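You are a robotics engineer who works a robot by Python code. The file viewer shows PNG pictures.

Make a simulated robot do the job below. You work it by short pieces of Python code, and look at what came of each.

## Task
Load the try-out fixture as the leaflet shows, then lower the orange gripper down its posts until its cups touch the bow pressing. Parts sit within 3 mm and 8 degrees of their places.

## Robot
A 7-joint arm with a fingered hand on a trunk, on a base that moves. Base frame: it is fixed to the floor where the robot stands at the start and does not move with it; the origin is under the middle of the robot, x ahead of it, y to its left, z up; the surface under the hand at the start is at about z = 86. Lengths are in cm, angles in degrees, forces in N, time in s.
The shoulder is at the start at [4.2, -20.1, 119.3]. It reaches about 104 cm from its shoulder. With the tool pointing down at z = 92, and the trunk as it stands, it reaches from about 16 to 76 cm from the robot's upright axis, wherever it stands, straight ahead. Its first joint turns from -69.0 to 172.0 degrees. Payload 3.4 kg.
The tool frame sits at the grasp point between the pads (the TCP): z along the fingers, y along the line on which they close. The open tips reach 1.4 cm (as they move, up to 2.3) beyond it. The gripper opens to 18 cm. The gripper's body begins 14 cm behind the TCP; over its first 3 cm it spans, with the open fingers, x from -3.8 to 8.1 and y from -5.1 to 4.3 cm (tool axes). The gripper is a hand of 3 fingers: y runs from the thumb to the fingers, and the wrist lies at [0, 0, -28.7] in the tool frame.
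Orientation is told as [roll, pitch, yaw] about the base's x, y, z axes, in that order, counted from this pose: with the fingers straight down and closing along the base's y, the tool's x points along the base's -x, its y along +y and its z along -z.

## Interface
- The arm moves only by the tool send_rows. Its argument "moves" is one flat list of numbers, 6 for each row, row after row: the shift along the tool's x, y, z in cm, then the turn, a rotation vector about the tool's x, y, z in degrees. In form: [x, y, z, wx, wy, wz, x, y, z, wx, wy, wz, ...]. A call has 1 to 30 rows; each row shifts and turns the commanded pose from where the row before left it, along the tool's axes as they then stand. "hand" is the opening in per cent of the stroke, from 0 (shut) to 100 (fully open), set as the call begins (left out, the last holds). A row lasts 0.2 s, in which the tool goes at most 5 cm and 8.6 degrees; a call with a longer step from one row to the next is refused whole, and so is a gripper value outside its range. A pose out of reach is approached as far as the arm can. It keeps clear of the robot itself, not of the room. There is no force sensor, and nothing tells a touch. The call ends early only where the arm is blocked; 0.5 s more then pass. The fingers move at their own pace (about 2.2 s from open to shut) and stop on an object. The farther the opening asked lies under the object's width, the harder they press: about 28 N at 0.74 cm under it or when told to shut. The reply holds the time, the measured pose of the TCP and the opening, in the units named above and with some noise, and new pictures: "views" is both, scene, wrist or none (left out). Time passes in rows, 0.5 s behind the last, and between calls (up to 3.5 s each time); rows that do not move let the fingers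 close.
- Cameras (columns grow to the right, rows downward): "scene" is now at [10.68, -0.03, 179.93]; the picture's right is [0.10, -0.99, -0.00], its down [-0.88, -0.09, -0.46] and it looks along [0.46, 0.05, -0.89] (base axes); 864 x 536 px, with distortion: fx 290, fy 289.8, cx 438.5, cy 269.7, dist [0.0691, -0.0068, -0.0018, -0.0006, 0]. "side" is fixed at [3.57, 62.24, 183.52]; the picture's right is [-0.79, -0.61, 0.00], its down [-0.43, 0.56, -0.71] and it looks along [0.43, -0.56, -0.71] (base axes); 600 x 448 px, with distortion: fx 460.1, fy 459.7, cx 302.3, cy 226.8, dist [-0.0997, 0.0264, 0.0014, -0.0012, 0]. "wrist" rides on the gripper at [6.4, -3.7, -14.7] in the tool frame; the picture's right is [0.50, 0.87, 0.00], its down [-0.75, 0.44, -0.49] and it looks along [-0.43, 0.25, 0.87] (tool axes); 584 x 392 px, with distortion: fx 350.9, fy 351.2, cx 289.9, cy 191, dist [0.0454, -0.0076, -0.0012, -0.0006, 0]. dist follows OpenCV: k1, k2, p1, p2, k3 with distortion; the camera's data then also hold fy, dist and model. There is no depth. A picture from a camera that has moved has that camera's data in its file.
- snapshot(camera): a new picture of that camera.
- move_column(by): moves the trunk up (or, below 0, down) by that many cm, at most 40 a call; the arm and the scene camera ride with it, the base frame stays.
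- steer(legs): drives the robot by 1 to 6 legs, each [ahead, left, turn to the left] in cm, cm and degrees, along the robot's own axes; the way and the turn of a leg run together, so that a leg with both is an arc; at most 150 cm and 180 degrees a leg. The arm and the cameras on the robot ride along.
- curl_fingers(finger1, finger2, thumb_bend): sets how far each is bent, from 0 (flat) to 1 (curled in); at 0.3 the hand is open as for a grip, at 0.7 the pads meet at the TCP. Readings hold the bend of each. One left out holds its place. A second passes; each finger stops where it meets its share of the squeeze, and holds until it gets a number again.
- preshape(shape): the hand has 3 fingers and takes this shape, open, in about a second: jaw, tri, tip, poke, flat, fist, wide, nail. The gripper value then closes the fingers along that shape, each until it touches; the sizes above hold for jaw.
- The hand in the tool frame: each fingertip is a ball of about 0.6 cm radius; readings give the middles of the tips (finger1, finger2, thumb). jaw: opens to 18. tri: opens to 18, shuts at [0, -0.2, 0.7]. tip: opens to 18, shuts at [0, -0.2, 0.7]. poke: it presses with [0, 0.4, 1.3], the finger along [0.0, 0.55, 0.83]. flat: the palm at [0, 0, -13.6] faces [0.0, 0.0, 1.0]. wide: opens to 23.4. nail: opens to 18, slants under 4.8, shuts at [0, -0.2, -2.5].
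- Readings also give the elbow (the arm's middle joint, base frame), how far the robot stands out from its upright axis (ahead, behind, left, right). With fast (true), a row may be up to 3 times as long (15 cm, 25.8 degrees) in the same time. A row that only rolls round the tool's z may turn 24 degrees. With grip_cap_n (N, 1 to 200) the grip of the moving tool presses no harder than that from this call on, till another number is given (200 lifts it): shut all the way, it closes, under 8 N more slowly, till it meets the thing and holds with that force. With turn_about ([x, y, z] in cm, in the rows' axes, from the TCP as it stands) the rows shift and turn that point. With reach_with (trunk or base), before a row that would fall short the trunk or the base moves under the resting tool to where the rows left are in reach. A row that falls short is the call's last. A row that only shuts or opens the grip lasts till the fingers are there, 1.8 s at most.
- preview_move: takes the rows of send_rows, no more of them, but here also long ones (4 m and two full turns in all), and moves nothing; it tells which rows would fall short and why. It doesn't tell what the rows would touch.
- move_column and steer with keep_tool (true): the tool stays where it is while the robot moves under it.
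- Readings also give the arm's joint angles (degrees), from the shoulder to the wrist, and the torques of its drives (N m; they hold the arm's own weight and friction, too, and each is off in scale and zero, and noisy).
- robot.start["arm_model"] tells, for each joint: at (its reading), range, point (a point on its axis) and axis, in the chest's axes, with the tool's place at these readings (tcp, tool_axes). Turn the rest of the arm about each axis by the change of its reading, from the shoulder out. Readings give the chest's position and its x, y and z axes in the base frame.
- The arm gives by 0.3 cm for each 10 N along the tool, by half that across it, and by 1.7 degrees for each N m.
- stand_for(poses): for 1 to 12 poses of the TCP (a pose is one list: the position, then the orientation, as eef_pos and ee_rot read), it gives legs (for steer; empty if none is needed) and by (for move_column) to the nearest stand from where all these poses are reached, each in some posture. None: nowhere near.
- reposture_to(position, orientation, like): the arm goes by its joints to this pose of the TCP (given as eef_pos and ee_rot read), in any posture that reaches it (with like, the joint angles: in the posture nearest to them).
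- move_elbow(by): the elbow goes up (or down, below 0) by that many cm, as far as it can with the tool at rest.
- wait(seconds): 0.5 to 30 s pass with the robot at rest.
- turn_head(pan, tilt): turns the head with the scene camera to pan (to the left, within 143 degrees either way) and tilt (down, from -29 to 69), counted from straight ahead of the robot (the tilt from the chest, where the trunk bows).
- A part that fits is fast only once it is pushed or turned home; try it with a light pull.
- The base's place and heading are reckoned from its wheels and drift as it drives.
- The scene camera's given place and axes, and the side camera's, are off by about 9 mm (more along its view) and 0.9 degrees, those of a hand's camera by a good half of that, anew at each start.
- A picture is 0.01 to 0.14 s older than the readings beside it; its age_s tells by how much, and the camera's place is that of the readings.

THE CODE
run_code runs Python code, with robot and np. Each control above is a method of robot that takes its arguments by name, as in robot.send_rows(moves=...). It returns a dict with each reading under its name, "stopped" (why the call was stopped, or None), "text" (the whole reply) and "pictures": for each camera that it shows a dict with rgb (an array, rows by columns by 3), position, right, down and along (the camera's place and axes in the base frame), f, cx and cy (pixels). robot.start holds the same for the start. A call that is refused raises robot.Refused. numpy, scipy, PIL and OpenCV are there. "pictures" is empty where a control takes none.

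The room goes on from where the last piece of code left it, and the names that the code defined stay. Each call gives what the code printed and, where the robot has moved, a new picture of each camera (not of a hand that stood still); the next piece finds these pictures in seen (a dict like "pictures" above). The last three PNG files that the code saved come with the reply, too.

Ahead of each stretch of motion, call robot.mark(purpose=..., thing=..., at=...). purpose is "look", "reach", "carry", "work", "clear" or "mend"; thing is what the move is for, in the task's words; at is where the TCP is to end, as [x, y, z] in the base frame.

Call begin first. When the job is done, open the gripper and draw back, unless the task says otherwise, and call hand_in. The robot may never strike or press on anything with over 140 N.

Request:
begin()

```text
The code runs in /workdir/runs/start0.
time: 0.0
eef_pos: [39.2, -20.94, 121.85]
ee_rot: [0.1, 0.0, -0.2]
width: 18.02
shape: jaw
bend: [0.3, 0.3, 0.3]
fingertips: [[8.31, 4.72, 0.71], [-8.34, 4.81, 0.71], [-0.02, -9.57, 0.65]]
joint angles: [0.6, 146.1, 20.9, 106.4, -33.2, 84.2, 116.5]
joint torques: [10.83, 8.55, 4.18, -7.81, 0.58, 0.09, -0.06]
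elbow: [9.17, -40.68, 152.01]
trunk travel left (down, up): [-30.0, 24.2]
robot x, y, heading: [0.26, -0.43, -0.2]
stands out: [48.5, 25.5, 23.8, 49.6]
chest position: [2.33, -0.55, 119.32]
chest axes: [[0.9973, 0.0003, -0.074], [0.0, 1.0, 0.0042], [0.074, -0.0042, 0.9972]]
head pan, tilt: [5.9, 62.5]
at 0 s; pictures: scene, wrist, side
```

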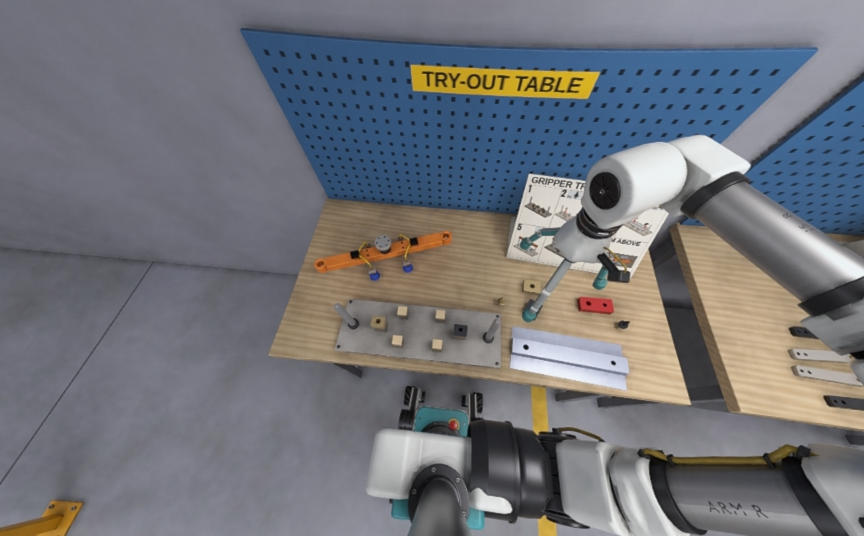

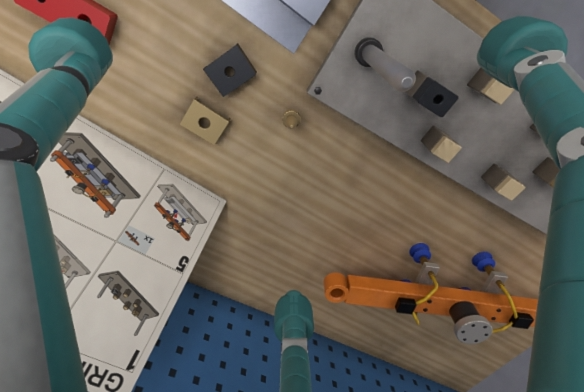

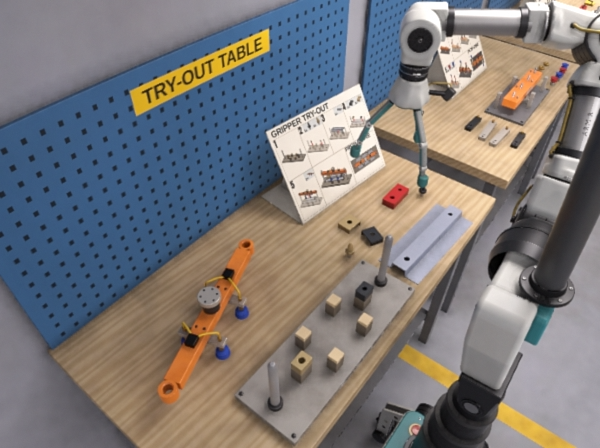

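```python
import cv2, numpy as np
from PIL import Image
print(robot.start.keys())
P=robot.start['pictures']
for k,v in P.items():
    print(k,{a:(b if a!='rgb' else b.shape) for a,b in v.items()})
print(robot.start['arm_model'])
def crop(pic,x0,y0,x1,y1,s,name):
    im=pic['rgb'] if isinstance(pic,dict) else pic
    c=im[y0:y1,x0:x1]
    c=cv2.resize(c,None,fx=s,fy=s,interpolation=cv2.INTER_CUBIC)
    Image.fromarray(c).save(name)
crop(P['side'],255,75,400,230,7,'a.png')
crop(P['scene'],490,160,680,400,5,'b.png')
crop(P['wrist'],0,60,260,392,4,'c.png')
```

```text
dict_keys(['stopped', 'text', 'time', 'eef_pos', 'ee_rot', 'width', 'shape', 'bend', 'fingertips', 'joint angles', 'joint torques', 'elbow', 'trunk travel left (down, up)', 'robot x, y, heading', 'stands out', 'chest position', 'chest axes', 'head pan, tilt', 'pictures', 'arm_model'])
scene {'position': array([ 1.0680e+01, -3.0000e-02,  1.7993e+02]), 'right': array([ 0.1034, -0.9946, -0.0044]), 'down': array([-0.8831, -0.0898, -0.4605]), 'along': array([ 0.4576,  0.0515, -0.8877]), 'f': 290.0, 'cx': 438.5, 'cy': 269.7, 'fy': 289.8, 'dist': array([ 0.0691, -0.0068, -0.0018, -0.0006,  0.    ]), 'model': 'radial', 'age_s': 0.037, 'rgb': (536, 864, 3)}
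wrist {'position': array([ 32.77, -24.8 , 136.44]), 'right': array([-0.4991,  0.8666,  0.002 ]), 'down': array([0.7545, 0.4335, 0.4928]), 'along': array([ 0.4262,  0.2475, -0.8701]), 'f': 350.9, 'cx': 289.9, 'cy': 191.0, 'fy': 351.2, 'dist': array([ 0.0454, -0.0076, -0.0012, -0.0006,  0.    ]), 'model': 'radial', 'age_s': 0.015, 'rgb': (392, 584, 3)}
side {'position': array([  3.57,  62.24, 183.52]), 'right': array([-0.793 , -0.6092,  0.    ]), 'down': array([-0.4298,  0.5595, -0.7087]), 'along': array([ 0.4318, -0.562 , -0.7055]), 'f': 460.1, 'cx': 302.3, 'cy': 226.8, 'fy': 459.7, 'dist': array([-0.0997,  0.0264,  0.0014, -0.0012,  0.    ]), 'model': 'radial', 'age_s': 0.113, 'rgb': (448, 600, 3)}
{'at': [0.6, 146.14, 20.91, 106.43, -33.17, 84.25, 116.48], 'range': [[-66.0, 170.0], [-23.0, 147.0], [-147.0, 147.0], [2.0, 144.0], [-164.0, 164.0], [-115.0, 115.0], [-172.0, 172.0]], 'point': [[1.75, -12.11, 0.1], [1.75, -19.6, 0.13], [1.63, -25.99, 9.74], [4.34, -39.95, 32.84], [15.34, -36.37, 35.2], [34.06, -19.76, 34.09], [34.48, -19.8, 28.61]], 'axis': [[-0.0003, -1.0, 0.0042], [-0.9999, 0.0003, -0.0124], [-0.0105, -0.5538, 0.8326], [-0.3631, 0.7779, 0.5128], [0.8966, 0.4415, -0.0348], [-0.4426, 0.8958, -0.0401], [0.0764, -0.0068, -0.9971]], 'slides': [False, False, False, False, False, False, False], 'tcp': [36.26, -19.96, 5.45], 'tool_axes': [[-0.9971, 0.0017, -0.0765], [0.0022, 1.0, -0.0067], [0.0764, -0.0068, -0.9971]]}
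at 0 s; pictures: a.png, b.png, c.png
```

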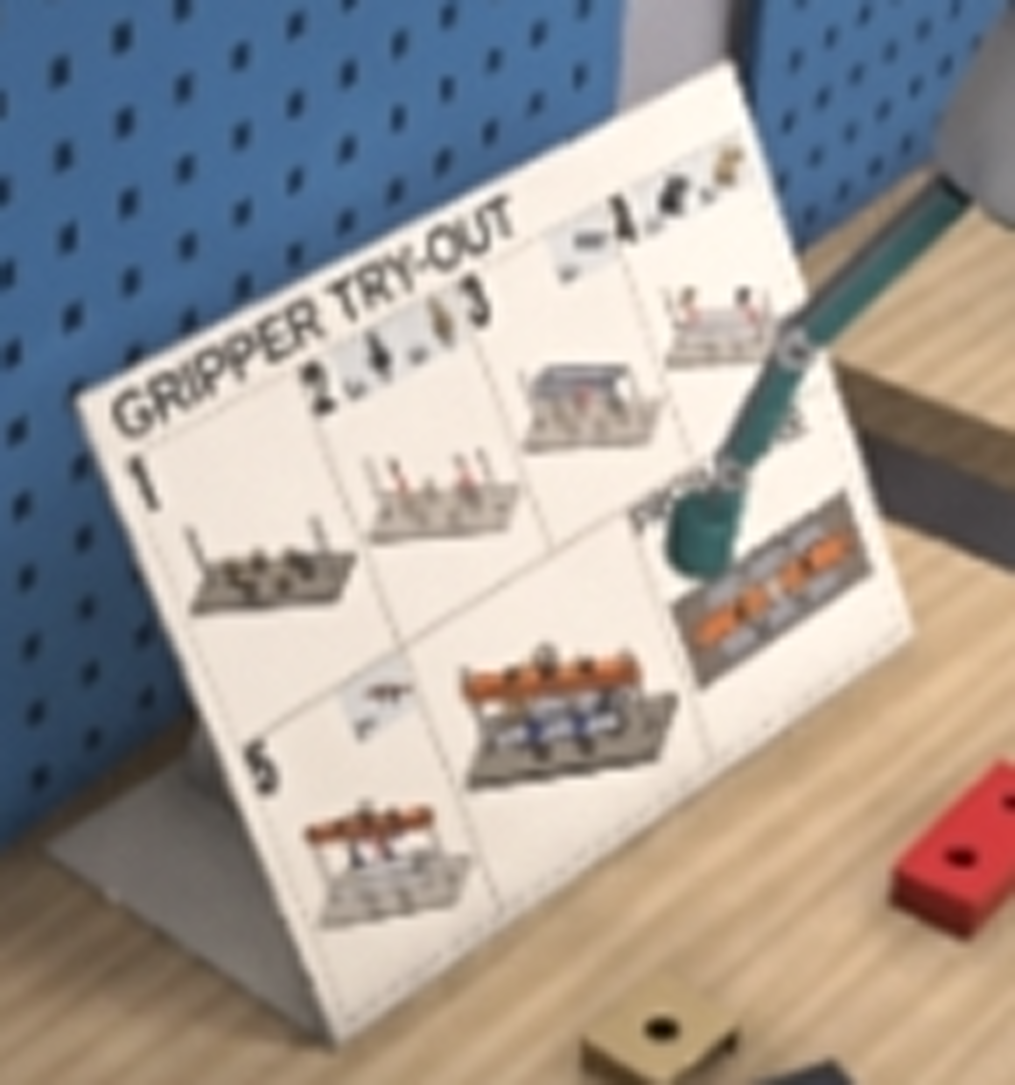

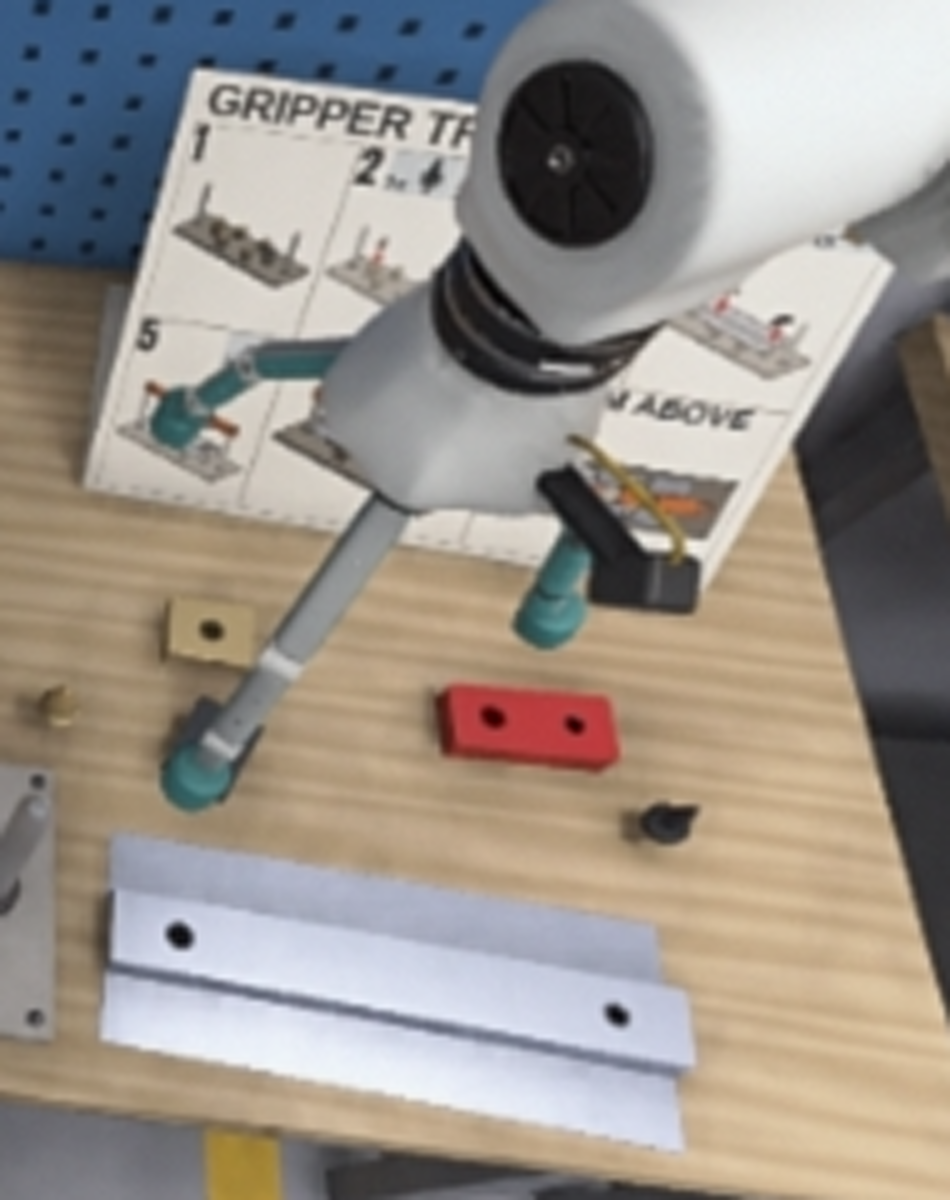

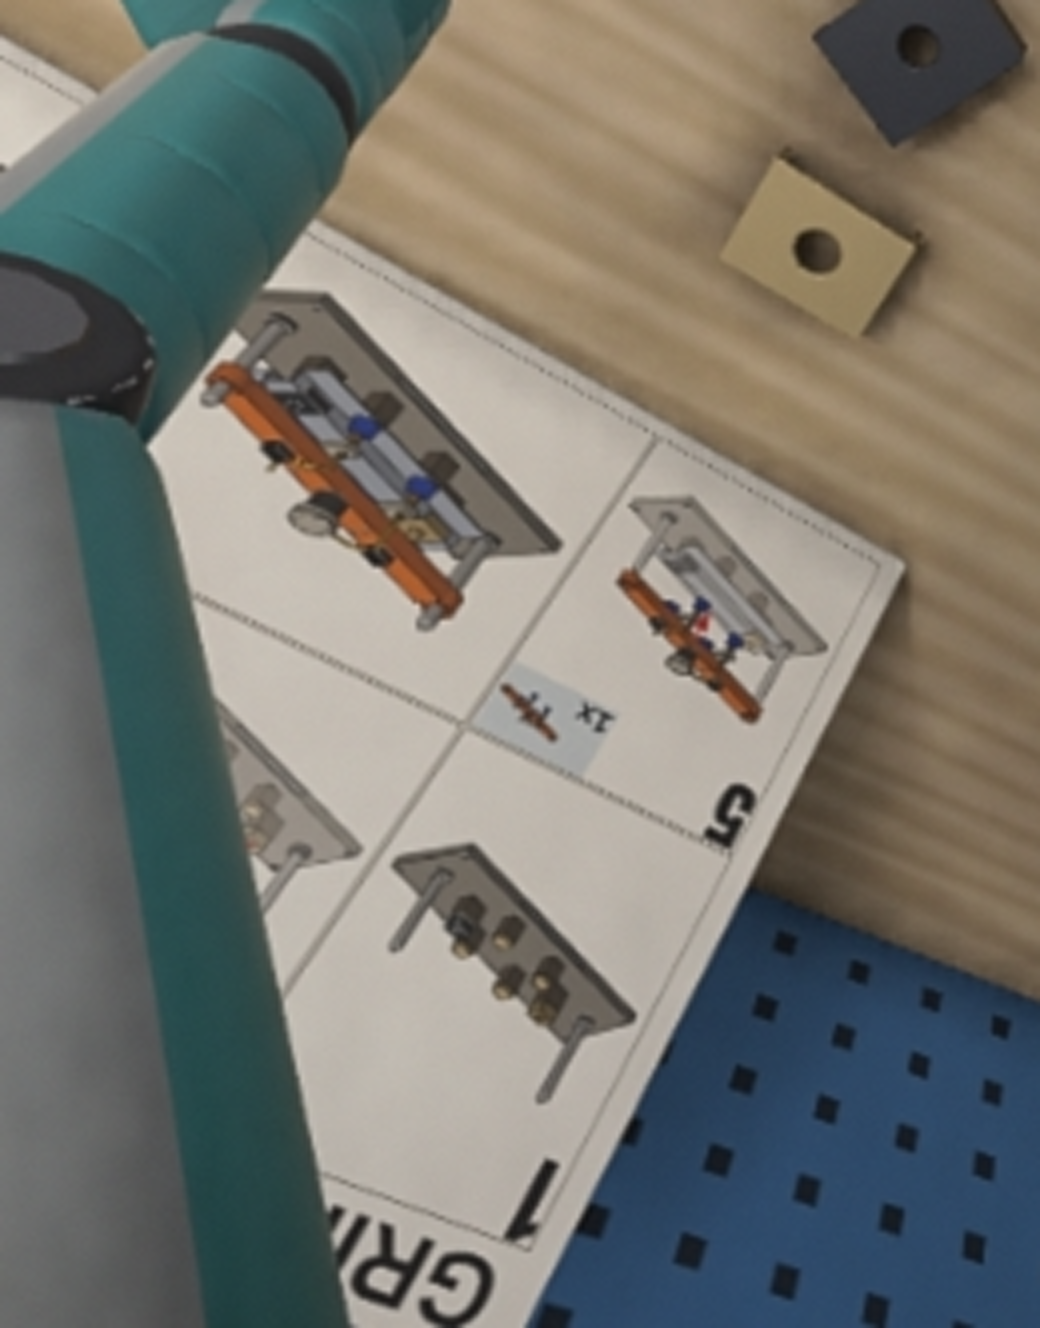

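```python
from scipy.spatial.transform import Rotation as Rot
def K(p): return np.array([[p['f'],0,p['cx']],[0,p.get('fy',p['f']),p['cy']],[0,0,1.]])
def Rc(p):
    R=np.array([p['right'],p['down'],p['along']],float)
    u,s,vt=np.linalg.svd(R); return u@vt
def proj(p,X):
    X=np.atleast_2d(np.array(X,float))
    Y=(X-p['position'])@Rc(p).T
    x=Y[:,0]/Y[:,2]; y=Y[:,1]/Y[:,2]
    k1,k2,p1,p2,k3=p['dist']
    r2=x*x+y*y; f=1+k1*r2+k2*r2**2+k3*r2**3
    xd=x*f+2*p1*x*y+p2*(r2+2*x*x); yd=y*f+p1*(r2+2*y*y)+2*p2*x*y
    return np.c_[xd*p['f']+p['cx'],yd*p['fy']+p['cy']]
def ray(p,uv):
    uv=np.array(uv,float).reshape(-1,1,2)
    n=cv2.undistortPointsIter(uv,K(p),np.array(p['dist'],float),None,None,(cv2.TERM_CRITERIA_COUNT|cv2.TERM_CRITERIA_EPS,50,1e-9)).reshape(-1,2)
    d=np.c_[n,np.ones(len(n))]@Rc(p)
    return d/np.linalg.norm(d,axis=1)[:,None]
def onz(p,uv,z):
    d=ray(p,uv); t=(z-p['position'][2])/d[:,2]
    return p['position']+d*t[:,None]
def tri(obs):
    A=np.zeros((3,3));b=np.zeros(3)
    for p,uv in obs:
        d=ray(p,uv)[0]; M=np.eye(3)-np.outer(d,d); A+=M; b+=M@p['position']
    X=np.linalg.solve(A,b)
    return X,[np.round(proj(p,X)[0]-uv,1) for p,uv in obs]
def avg(cam,n=8):
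    ps=[robot.snapshot(camera=cam)['pictures'][cam] for i in range(n)]
    q=dict(ps[0]); q['rgb']=np.mean([p['rgb'].astype(float) for p in ps],0).round().astype(np.uint8)
    for k in ['position','right','down','along']: q[k]=np.mean([p[k] for p in ps],0)
    return q
def zoom(pic,x0,y0,x1,y1,s,name=None,step=10,gam=1.0,pts=None):
    im=pic['rgb'] if isinstance(pic,dict) else pic
    c=im[y0:y1,x0:x1]
    if gam!=1: c=(255*(c/255.)**gam).astype(np.uint8)
    c=cv2.resize(c,None,fx=s,fy=s,interpolation=cv2.INTER_CUBIC).copy()
    for x in range((x0+step-1)//step*step,x1,step):
        u=int((x-x0+.5)*s); cv2.line(c,(u,0),(u,8),(255,255,0),1); cv2.putText(c,str(x),(u-12,20),0,0.38,(255,255,0),1)
    for y in range((y0+step-1)//step*step,y1,step):
        v=int((y-y0+.5)*s); cv2.line(c,(0,v),(8,v),(255,255,0),1); cv2.putText(c,str(y),(10,v+4),0,0.38,(255,255,0),1)
    if pts is not None:
        for u,v in pts:
            cv2.circle(c,(int(round((u-x0+.5)*s-.5)),int(round((v-y0+.5)*s-.5))),2,(255,0,0),-1)
    if name: Image.fromarray(c).save(name)
    return c
S0=avg('scene');D0=avg('side');W0=avg('wrist')
zoom(S0,305,220,520,375,6,'a.png')
zoom(D0,150,180,480,448,4,'b.png',step=20)
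zoom(W0,170,0,584,250,3,'c.png',step=20)
print(robot.snapshot(camera='side')['text'])
```

```text
taken
at 0 s; pictures: a.png, b.png, c.png
```

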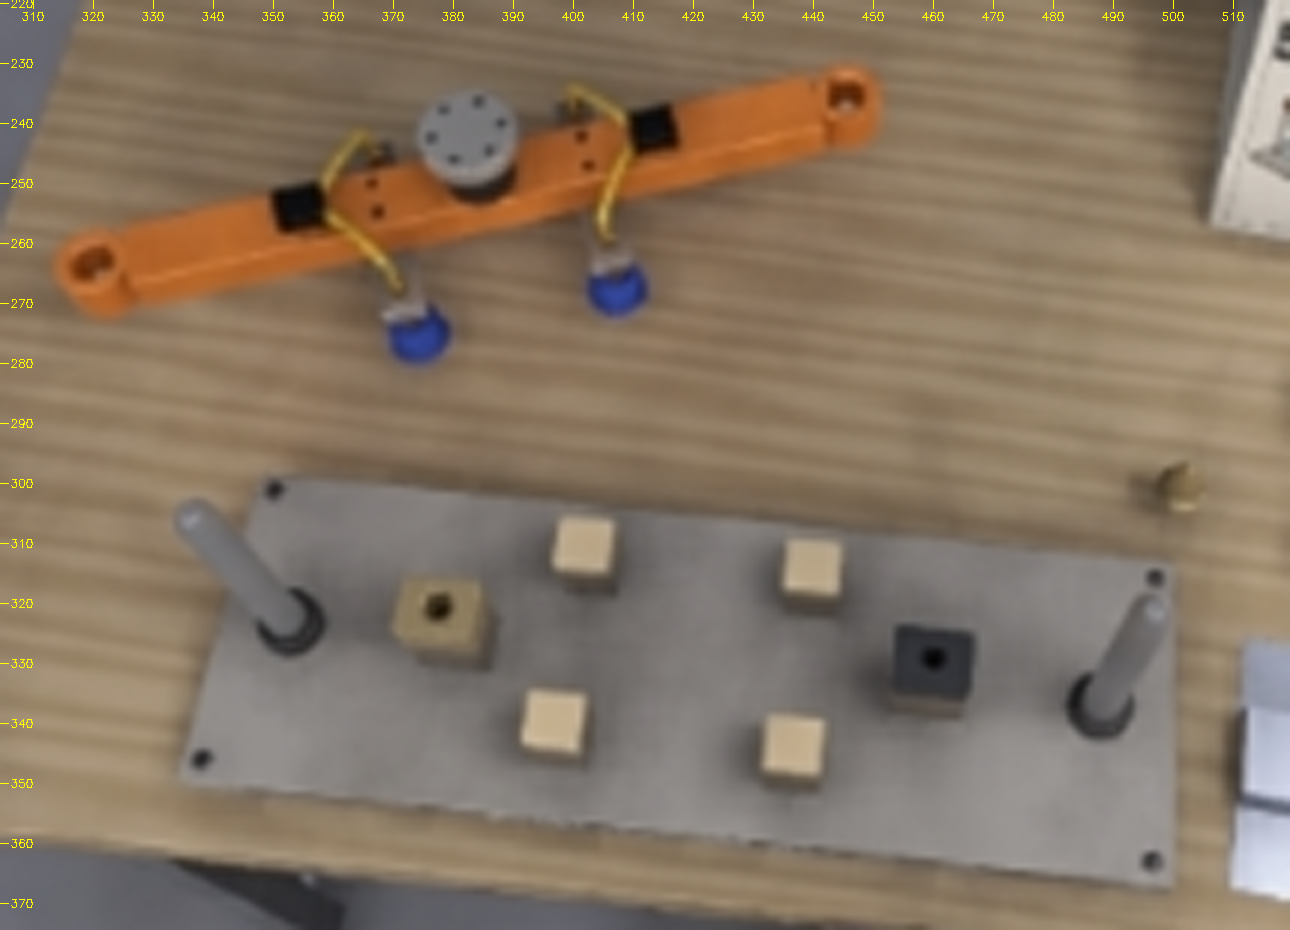

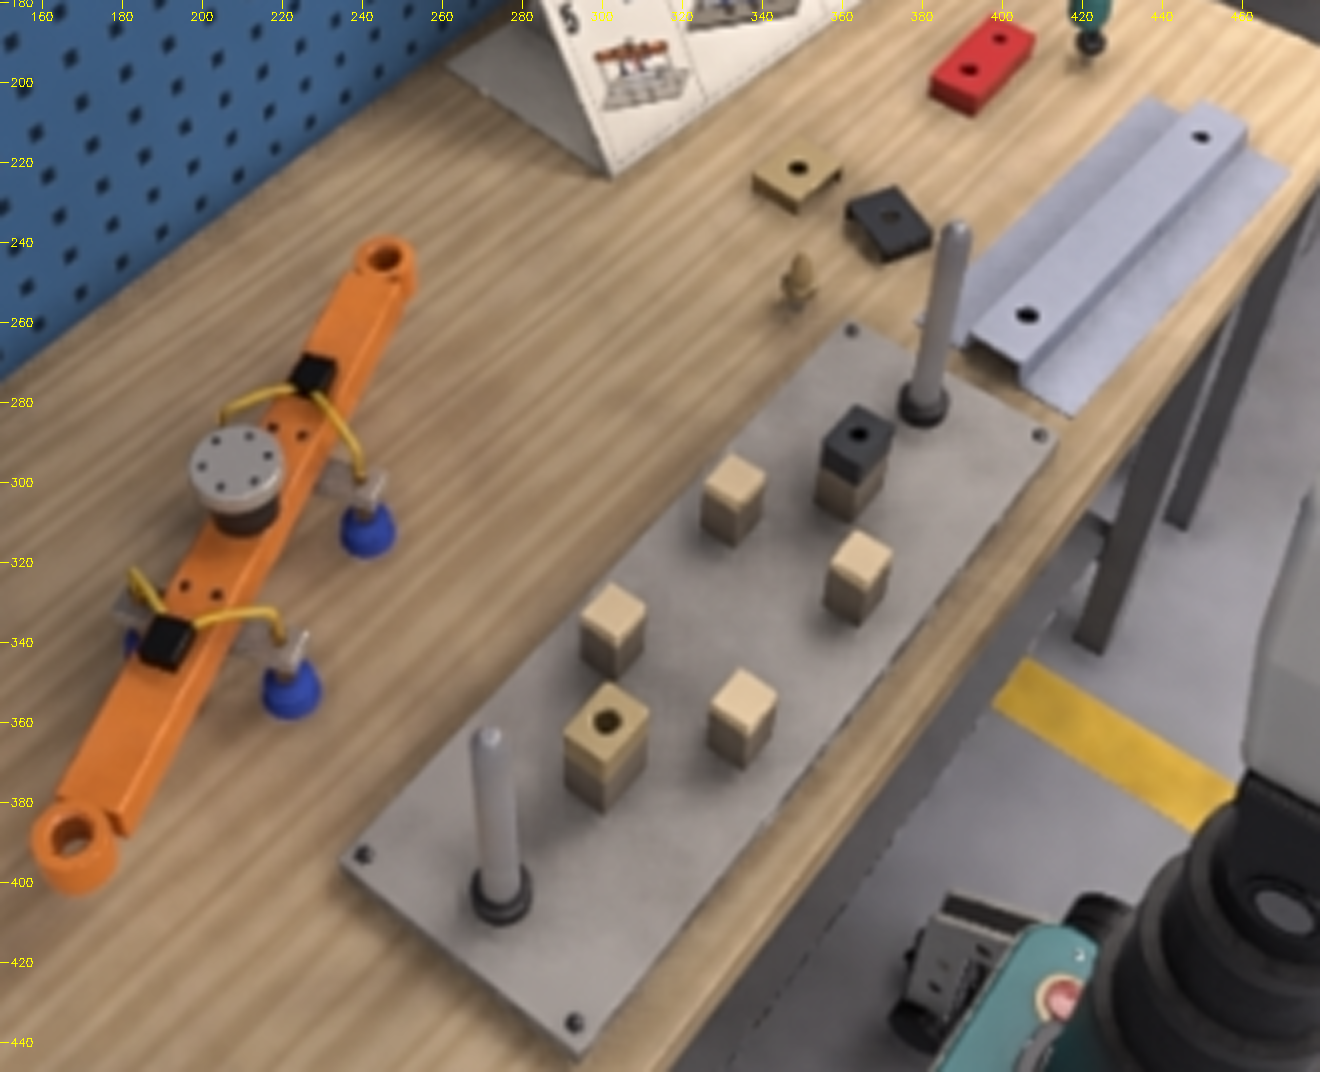

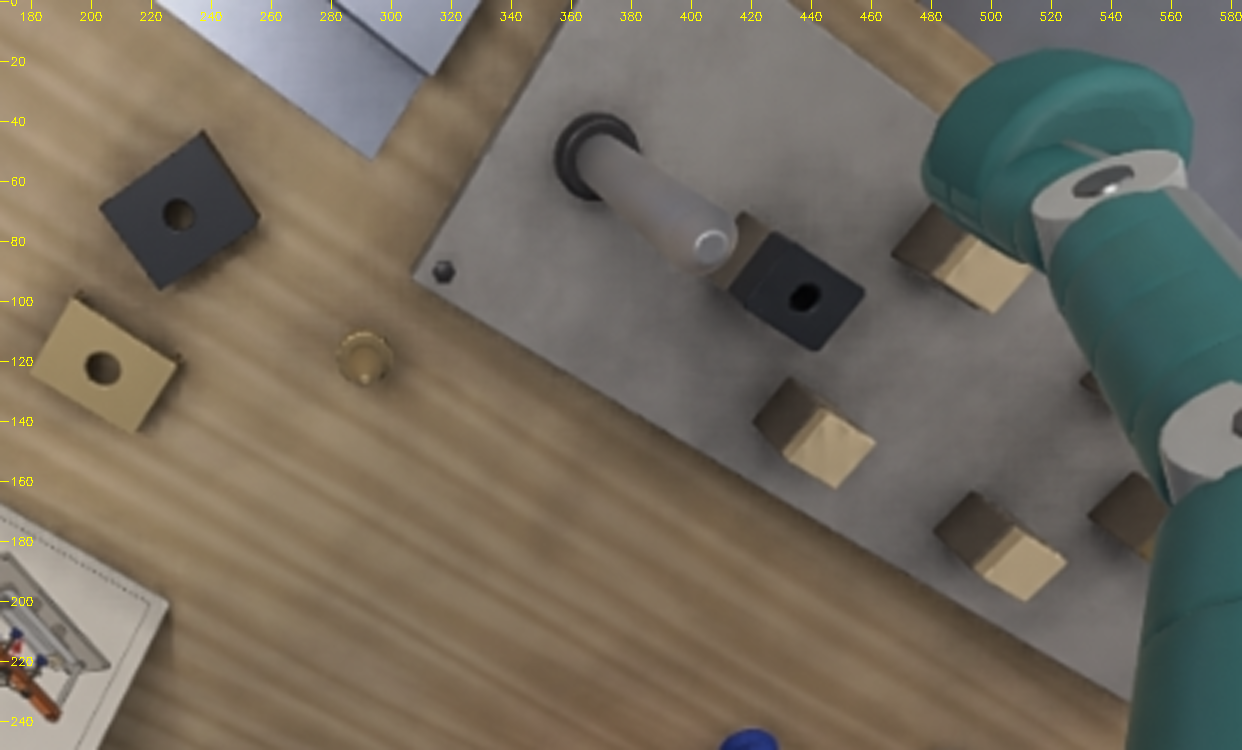

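```python
zoom(D0,330,175,480,290,9,'a.png',step=10)
zoom(S0,485,270,640,400,8,'b.png',step=10)
# rectify leaflet from side
def rect(pic,q,W=1400,H=1000):
    M=cv2.getPerspectiveTransform(np.float32(q),np.float32([[0,0],[W,0],[W,H],[0,H]]))
    return cv2.warpPerspective(pic['rgb'],M,(W,H),flags=cv2.INTER_CUBIC)
Image.fromarray(rect(D0,[[265.5,131.5],[358.5,83.3],[385.5,165.5],[302.5,223.5]])).save('c.png')
```

```text
at 0 s; pictures: a.png, b.png, c.png
```

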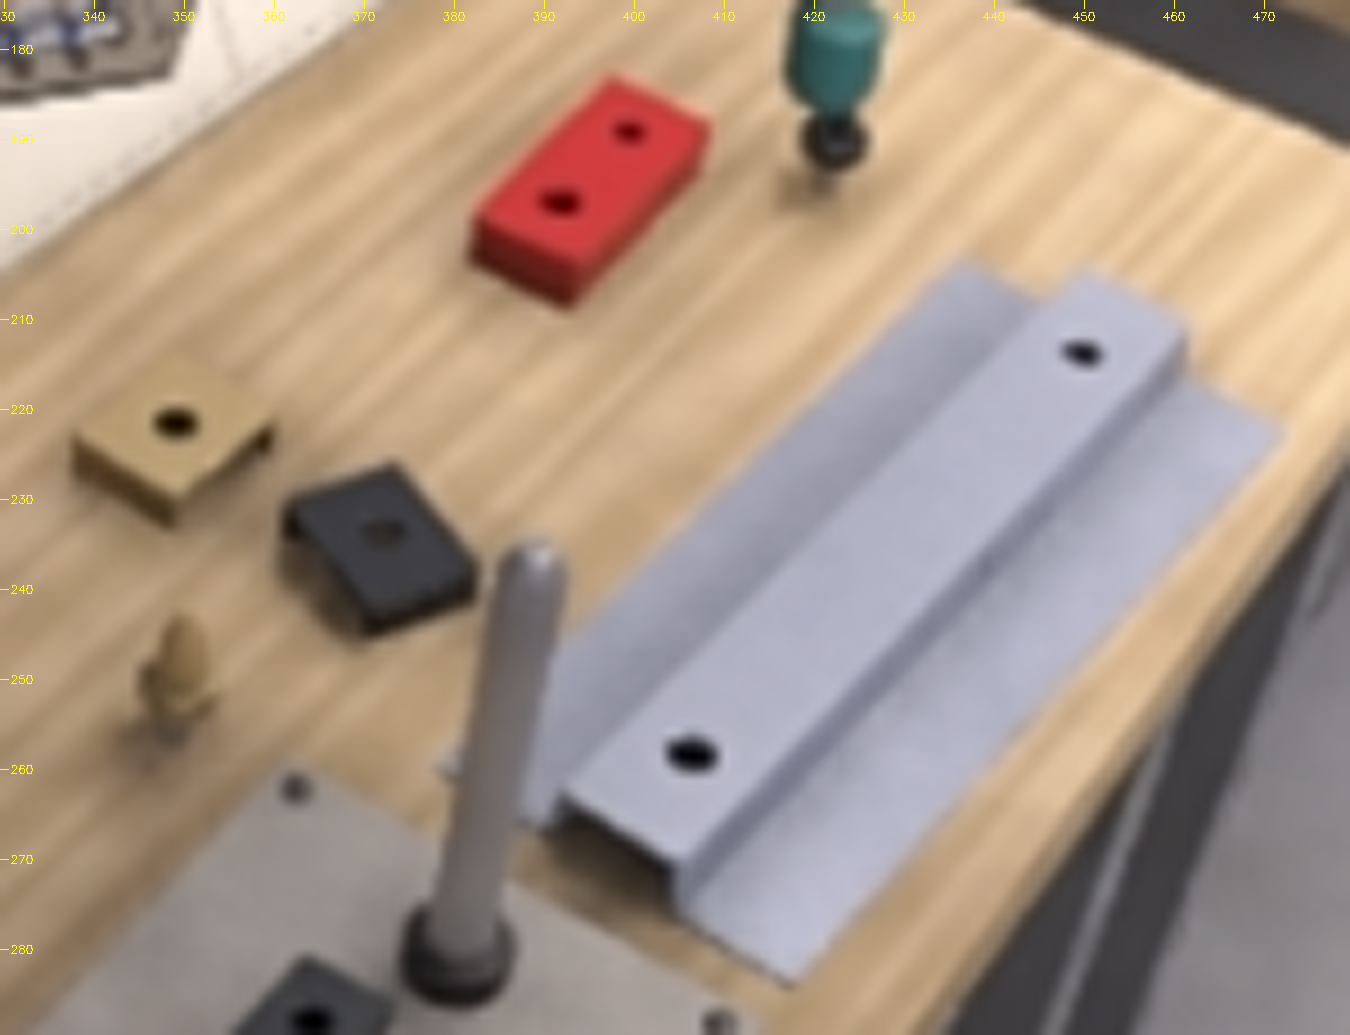

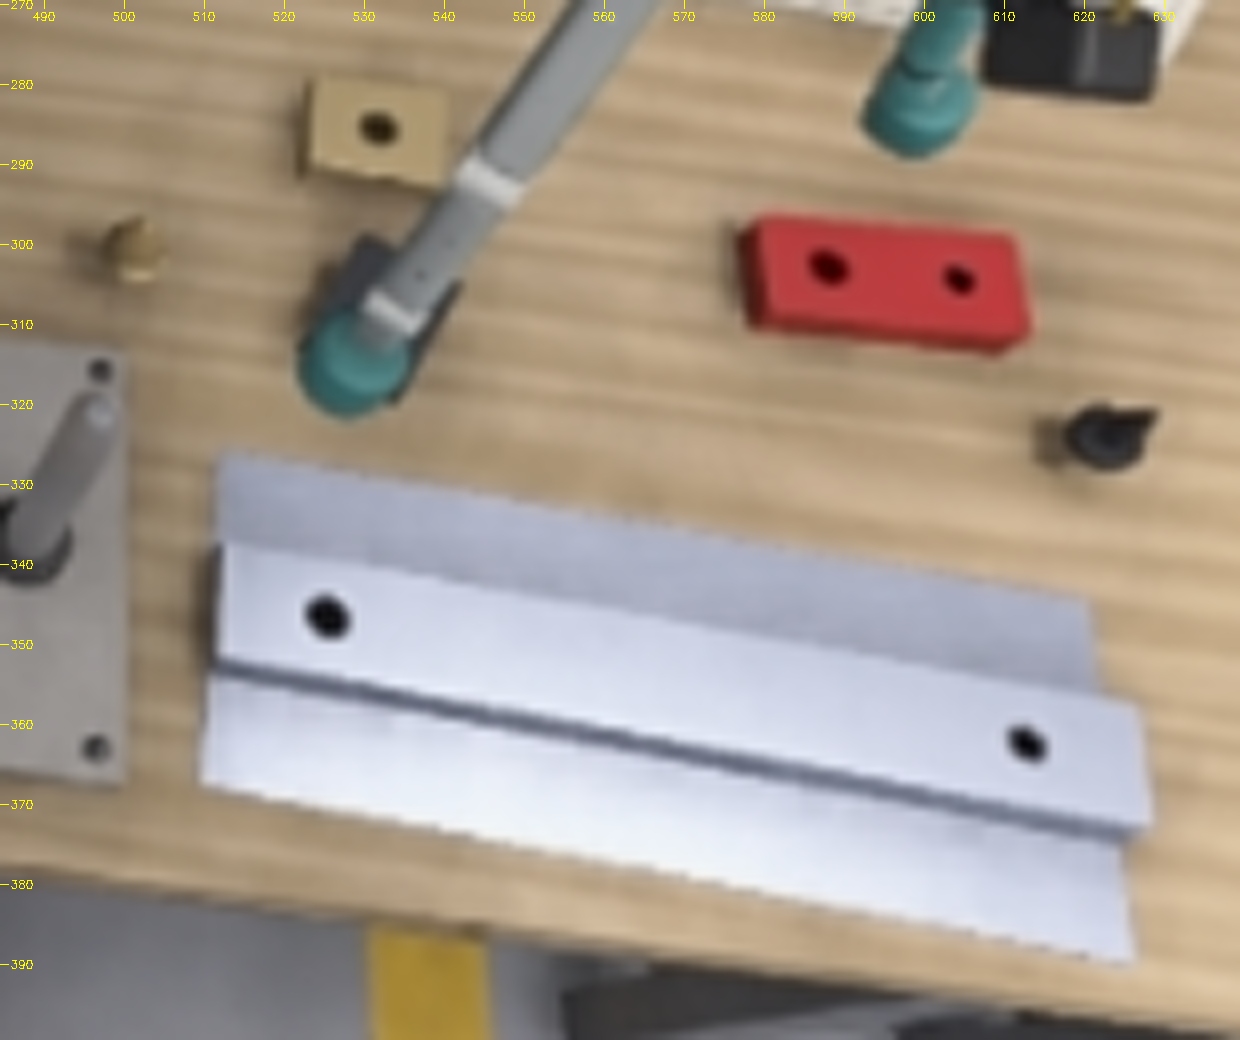

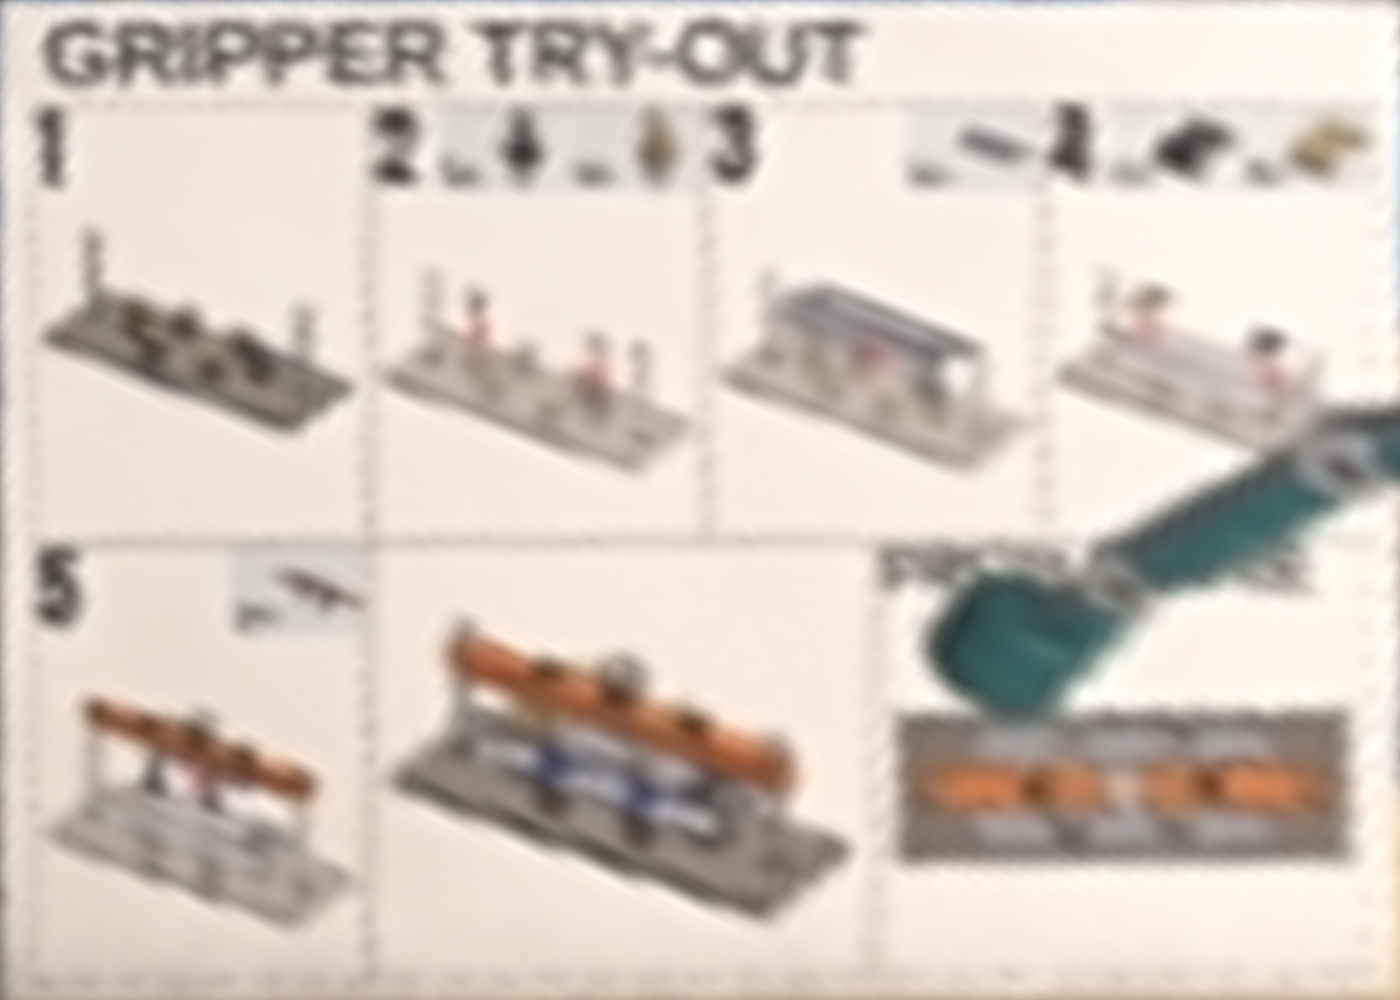

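```python
from scipy.optimize import least_squares
R0=np.array([[-1,0,0],[0,1,0],[0,0,-1.]])
def Rtool(rpy): return Rot.from_euler('xyz',rpy,degrees=True).as_matrix()@R0
def rpy_of(R): return Rot.from_matrix(R@R0.T).as_euler('xyz',degrees=True)
def corr(p,c):
    # c: 3 shift in camera axes (cm), 3 rotvec in camera axes (deg)
    R=Rc(p); q=dict(p)
    q['position']=p['position']+R.T@c[:3]
    R2=Rot.from_rotvec(np.radians(c[3:6])).as_matrix().T@R
    q['right'],q['down'],q['along']=R2
    return q
views={'S0':(S0,'scene'),'D0':(D0,'side'),'W0':(W0,'wrist')}
obs={
'bFL':{'S0':(350.2,301),'D0':(240.3,393.1)},
'bNL':{'S0':(338,346),'D0':(293.1,435.2)},
'bFR':{'S0':(497,315.8),'D0':(362.3,262.1),'W0':(317.3,90)},
'bNR':{'S0':(496.4,363),'D0':(409.3,288.2)},
'seatB':{'S0':(377.6,320.7),'D0':(301.3,359.7)},
'seatK':{'S0':(460.2,329.1),'D0':(364.2,287.9),'W0':(437.9,98.7)},
'postL':{'S0':(336.5,305.5),'D0':(271.5,363.5)},
'postR':{'S0':(496.8,320.8),'D0':(389,236.3),'W0':(406.7,81.3)},
'clipB':{'S0':(531.7,285.6),'D0':(349,221.5),'W0':(203.9,122.3)},
'clipK':{'D0':(372.2,233.7),'W0':(229.3,71)},
'prL':{'S0':(525.4,346.5),'D0':(406.4,258.3)},
'prR':{'S0':(612.8,362.5),'D0':(449.7,213.7)},
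'redL':{'S0':(588.1,302.9),'D0':(391.8,197)},
'redR':{'S0':(604.3,304.3),'D0':(399.4,189.1)},
'ringL':{'S0':(319.8,263.3),'D0':(167.3,388.3)},
'ringR':{'S0':(445.5,235.3),'D0':(245.8,243.9),'W0':(336.5,294)},
'flange':{'S0':(382.4,241.2),'D0':(208.7,295),'W0':(473,330)},
}
CAL={}
def BA(levels=[('bFL','bNL','bFR','bNR'),('prL','prR'),('redL','redR'),('ringL','ringR'),('postL','postR')],verbose=True,pp=0.04,pr=0.08):
    names=[n for n in obs if len(obs[n])>=2]
    vn=list(views)
    X0=[tri([(views[v][0],uv) for v,uv in obs[n].items()])[0] for n in names]
    cams=['scene','side','wrist']
    def unpack(x):
        C={c:x[6*i:6*i+6] for i,c in enumerate(cams)}
        V={v:x[18+6*i:24+6*i] for i,v in enumerate(vn)}
        X={n:x[18+6*len(vn)+3*i:21+6*len(vn)+3*i] for i,n in enumerate(names)}
        return C,V,X
    def res(x):
        C,V,X=unpack(x); r=[]
        pv={v:corr(views[v][0],C[views[v][1]]+V[v]) for v in vn}
        for v in vn:
            ns=[n for n in names if v in obs[n]]
            if ns: r+=list(((proj(pv[v],[X[n] for n in ns])-np.array([obs[n][v] for n in ns]))/(0.5 if views[v][1]=='wrist' else 0.3)).ravel())
            r+=list(V[v]/(np.array([pp]*3+[pr]*3) if views[v][1]!='side' else 0.001))
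        for c in cams:
            s=0.55 if c=='wrist' else 1
            r+=list(C[c]/(s*np.array([.6,.6,1.0,.6,.6,.6])))
        for L in levels:
            L=[n for n in L if n in X]
            if len(L)>1:
                z=np.array([X[n][2] for n in L]); r+=list((z-z.mean())/0.03)
        return np.array(r)
    x0=np.r_[np.zeros(18+6*len(vn)),np.ravel(X0)]
    s=least_squares(res,x0,loss='soft_l1',f_scale=2)
    C,V,X=unpack(s.x)
    CAL.update(C)
    cov=np.linalg.inv(s.jac.T@s.jac); sd=unpack(np.sqrt(np.diag(cov)))
    pv={v:corr(views[v][0],C[views[v][1]]+V[v]) for v in vn}
    if verbose:
        print('cost',s.cost)
        for c in cams: print(c,C[c].round(2),sd[0][c].round(2))
        for n in names: print(n,X[n].round(2),sd[2][n].round(2),{v:tuple((proj(pv[v],X[n])[0]-obs[n][v]).round(1).tolist()) for v in obs[n]})
    return X,pv
X,PV=BA()
zoom(W0,310,230,560,360,5,'a.png')
zoom(D0,340,60,450,200,8,'b.png')
```

```text
cost 10.338624646052473
scene [-0.23  0.94  0.09 -0.42 -0.11  0.36] [0.38 0.46 0.54 0.31 0.25 0.26]
side [ 0.02 -0.1   0.01  0.54  0.25 -0.44] [0.46 0.47 0.82 0.24 0.24 0.28]
wrist [-0.12  0.18 -0.01 -0.22  0.4   0.23] [0.32 0.32 0.45 0.28 0.31 0.25]
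bFL [41.65 33.78 87.83] [0.51 0.55 0.77] {'S0': (0.0, 0.1), 'D0': (-0.1, -0.0)}
bNL [26.77 33.91 87.83] [0.47 0.53 0.77] {'S0': (0.1, 0.1), 'D0': (-0.1, 0.0)}
bFR [ 41.2  -15.14  87.83] [0.46 0.38 0.77] {'S0': (0.1, -0.1), 'D0': (0.1, -0.0), 'W0': (0.1, 0.1)}
bNR [ 26.38 -14.99  87.83] [0.43 0.38 0.77] {'S0': (0.0, -0.1), 'D0': (0.0, 0.1)}
seatB [34.07 21.81 94.  ] [0.44 0.45 0.71] {'S0': (-0.0, 0.1), 'D0': (-0.0, -0.0)}
seatK [33.86 -3.2  94.08] [0.42 0.36 0.69] {'S0': (-0.1, -0.0), 'D0': (-0.0, -0.1), 'W0': (-0.0, -0.2)}
postL [ 34.2   30.86 105.04] [0.43 0.49 0.59] {'S0': (-0.1, -0.3), 'D0': (0.2, 0.0)}
postR [ 33.82 -12.19 105.05] [0.39 0.33 0.59] {'S0': (-0.1, 0.4), 'D0': (-0.1, -0.1), 'W0': (-0.1, 0.0)}
clipB [ 53.31 -26.83  87.44] [0.56 0.45 0.88] {'S0': (-0.1, -0.1), 'D0': (0.1, 0.1), 'W0': (-0.1, 0.1)}
clipK [ 45.01 -26.64  87.52] [0.49 0.44 0.86] {'D0': (-0.0, -0.0), 'W0': (0.0, -0.0)}
prL [ 32.12 -23.79  88.  ] [0.45 0.43 0.85] {'S0': (0.1, 0.1), 'D0': (-0.1, 0.0)}
prR [ 30.25 -48.82  87.99] [0.48 0.62 0.85] {'S0': (-0.1, -0.1), 'D0': (0.1, -0.1)}
redL [ 48.54 -44.43  87.98] [0.57 0.62 0.94] {'S0': (-0.0, -0.0), 'D0': (0.0, -0.0)}
redR [ 48.55 -49.44  87.98] [0.58 0.67 0.94] {'S0': (0.0, 0.0), 'D0': (-0.0, 0.0)}
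ringL [51.49 44.39 94.48] [0.54 0.64 0.73] {'S0': (-0.1, -0.0), 'D0': (0.0, -0.1)}
ringR [66.63  4.01 94.49] [0.6  0.43 0.73] {'S0': (0.1, -0.3), 'D0': (-0.1, -0.0), 'W0': (0.3, -0.7)}
flange [59.17 24.11 98.89] [0.55 0.5  0.69] {'S0': (0.2, 0.3), 'D0': (-0.0, 0.1), 'W0': (-0.1, 0.7)}
at 0 s; pictures: a.png, b.png
```

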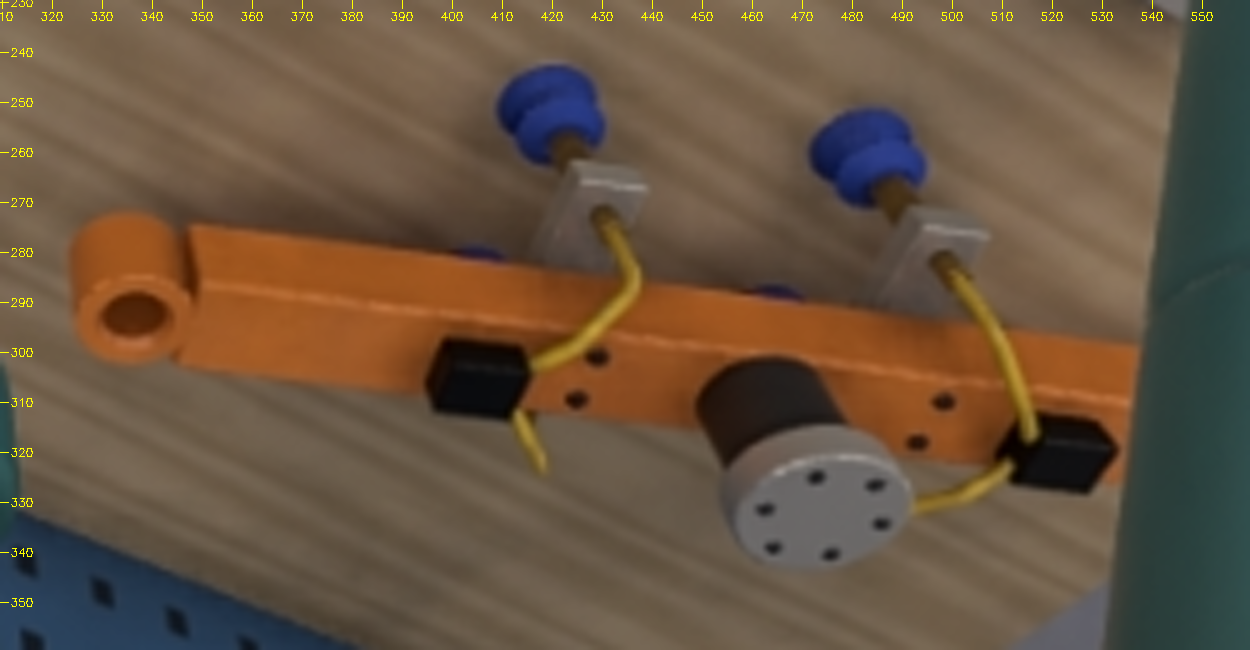

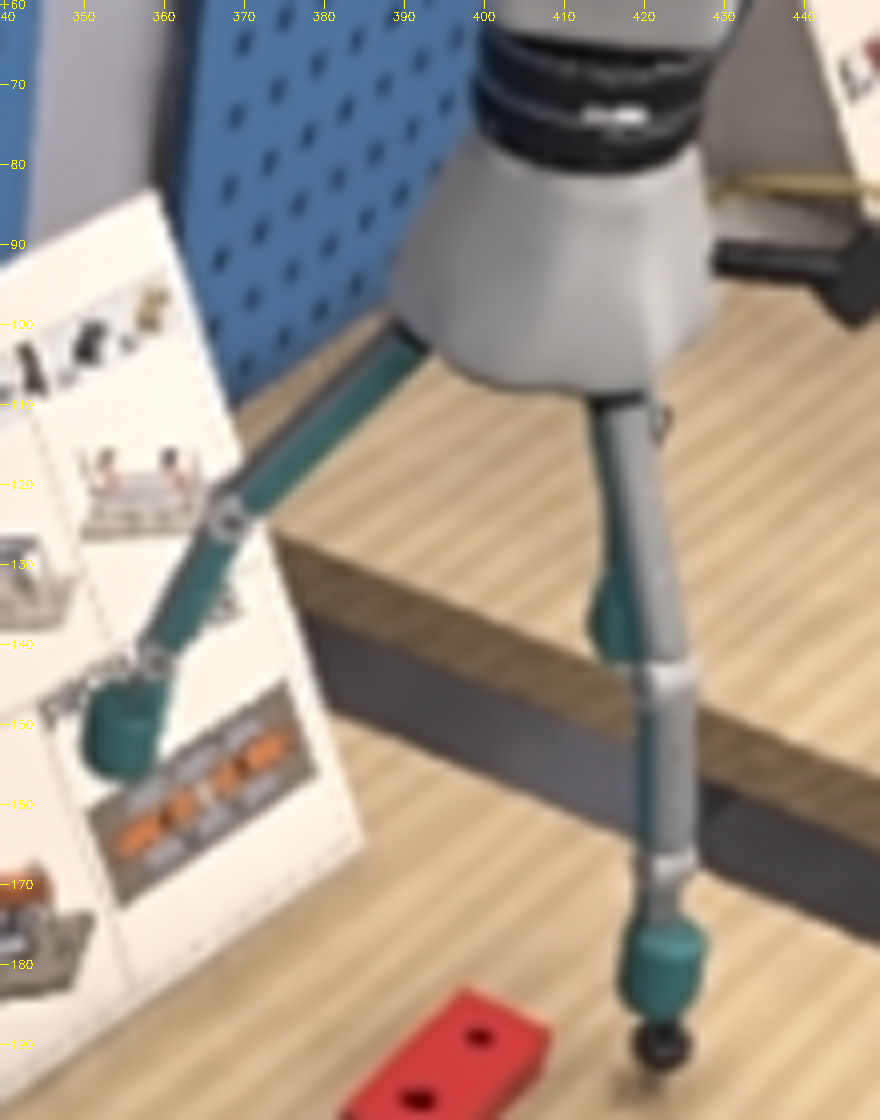

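```python
st=robot.start
Rt=Rtool(st['ee_rot']); Pt=np.array(st['eef_pos'])
tips=Pt+np.array(st['fingertips'])@Rt.T
print(tips)
for v in PV: print(v,proj(PV[v],tips).round(1))
a=zoom(W0,0,0,150,180,4,pts=proj(PV['W0'],tips))
b=zoom(W0,450,0,584,180,4,pts=proj(PV['W0'],tips))
c=zoom(W0,260,272,330,392,6,pts=proj(PV['W0'],tips))
Image.fromarray(np.hstack([a,b,c])).save('a.png')
print('black pin collar',tri([(PV['S0'],(622.7,324)),(PV['D0'],(422.3,190))]))
print('black pin foot',tri([(PV['S0'],(616,325.5)),(PV['D0'],(421,195.5))]))
print('brass pin collar',tri([(PV['S0'],(501.3,300.7)),(PV['D0'],(349.3,251)),(PV['W0'],(291,119))]))
print('brass pin tip',tri([(PV['S0'],(503,299)),(PV['D0'],(350,243.5)),(PV['W0'],(291.3,125.5))]))
print('leaflet',tri([(PV['S0'],(506,256.5)),(PV['D0'],(302.5,223.5)),(PV['W0'],(226,201.5))]),tri([(PV['S0'],(529,174)),(PV['D0'],(265.5,131.5))]),tri([(PV['S0'],(668.5,212)),(PV['D0'],(358.5,83.3))]),onz(PV['D0'],(385.5,165.5),86.3))
a=zoom(W0,270,98,312,140,14);b=zoom(D0,335,232,365,262,19.6,step=5);c=zoom(S0,605,308,635,338,19.6,step=5)
Image.fromarray(np.hstack([a,b,c])).save('b.png')
```

```text
[[ 30.9065308  -16.18978946 121.14823903]
 [ 47.55674352 -16.15790949 121.14839611]
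 [ 39.18659836 -30.50886248 121.1832982 ]]
S0 [[529.3 313.7]
 [526.2 245.5]
 [596.1 283.4]]
D0 [[419.6 180.4]
 [355.8 152.8]
 [415.9 138.8]]
W0 [[493.2  57. ]
 [291.1 305.7]
 [ 88.1  58.5]]
black pin collar (array([ 42.43795054, -53.91968721,  87.91576432]), [array([0. , 0.1]), array([-0.1, -0.1])])
black pin foot (array([ 42.02573609, -52.45942955,  86.80103371]), [array([0. , 0.4]), array([-0.3, -0.2])])
brass pin collar (array([ 46.44583475, -16.36468727,  87.95657075]), [array([-0.4,  0.2]), array([-0.2, -0.4]), array([-0.4, -0.5])])
brass pin tip (array([ 46.29471071, -16.39835674,  90.86526202]), [array([-0.3, -0.9]), array([0.5, 0.2]), array([-0.1, -1.2])])
leaflet (array([ 64.6357979 , -18.37513903,  86.32445551]), [array([-0.3,  0.1]), array([ 0. , -0.1]), array([-0.4, -0. ])]) (array([ 79.59677304, -20.34125466, 112.00946914]), [array([ 0.1, -0.5]), array([0.3, 0.4])]) (array([ 69.54336322, -56.67681896, 113.81899239]), [array([  0.8, -10.1]), array([5.9, 6.1])]) [[ 59.63280142 -59.95687417  86.3       ]]
at 0 s; pictures: a.png, b.png
```

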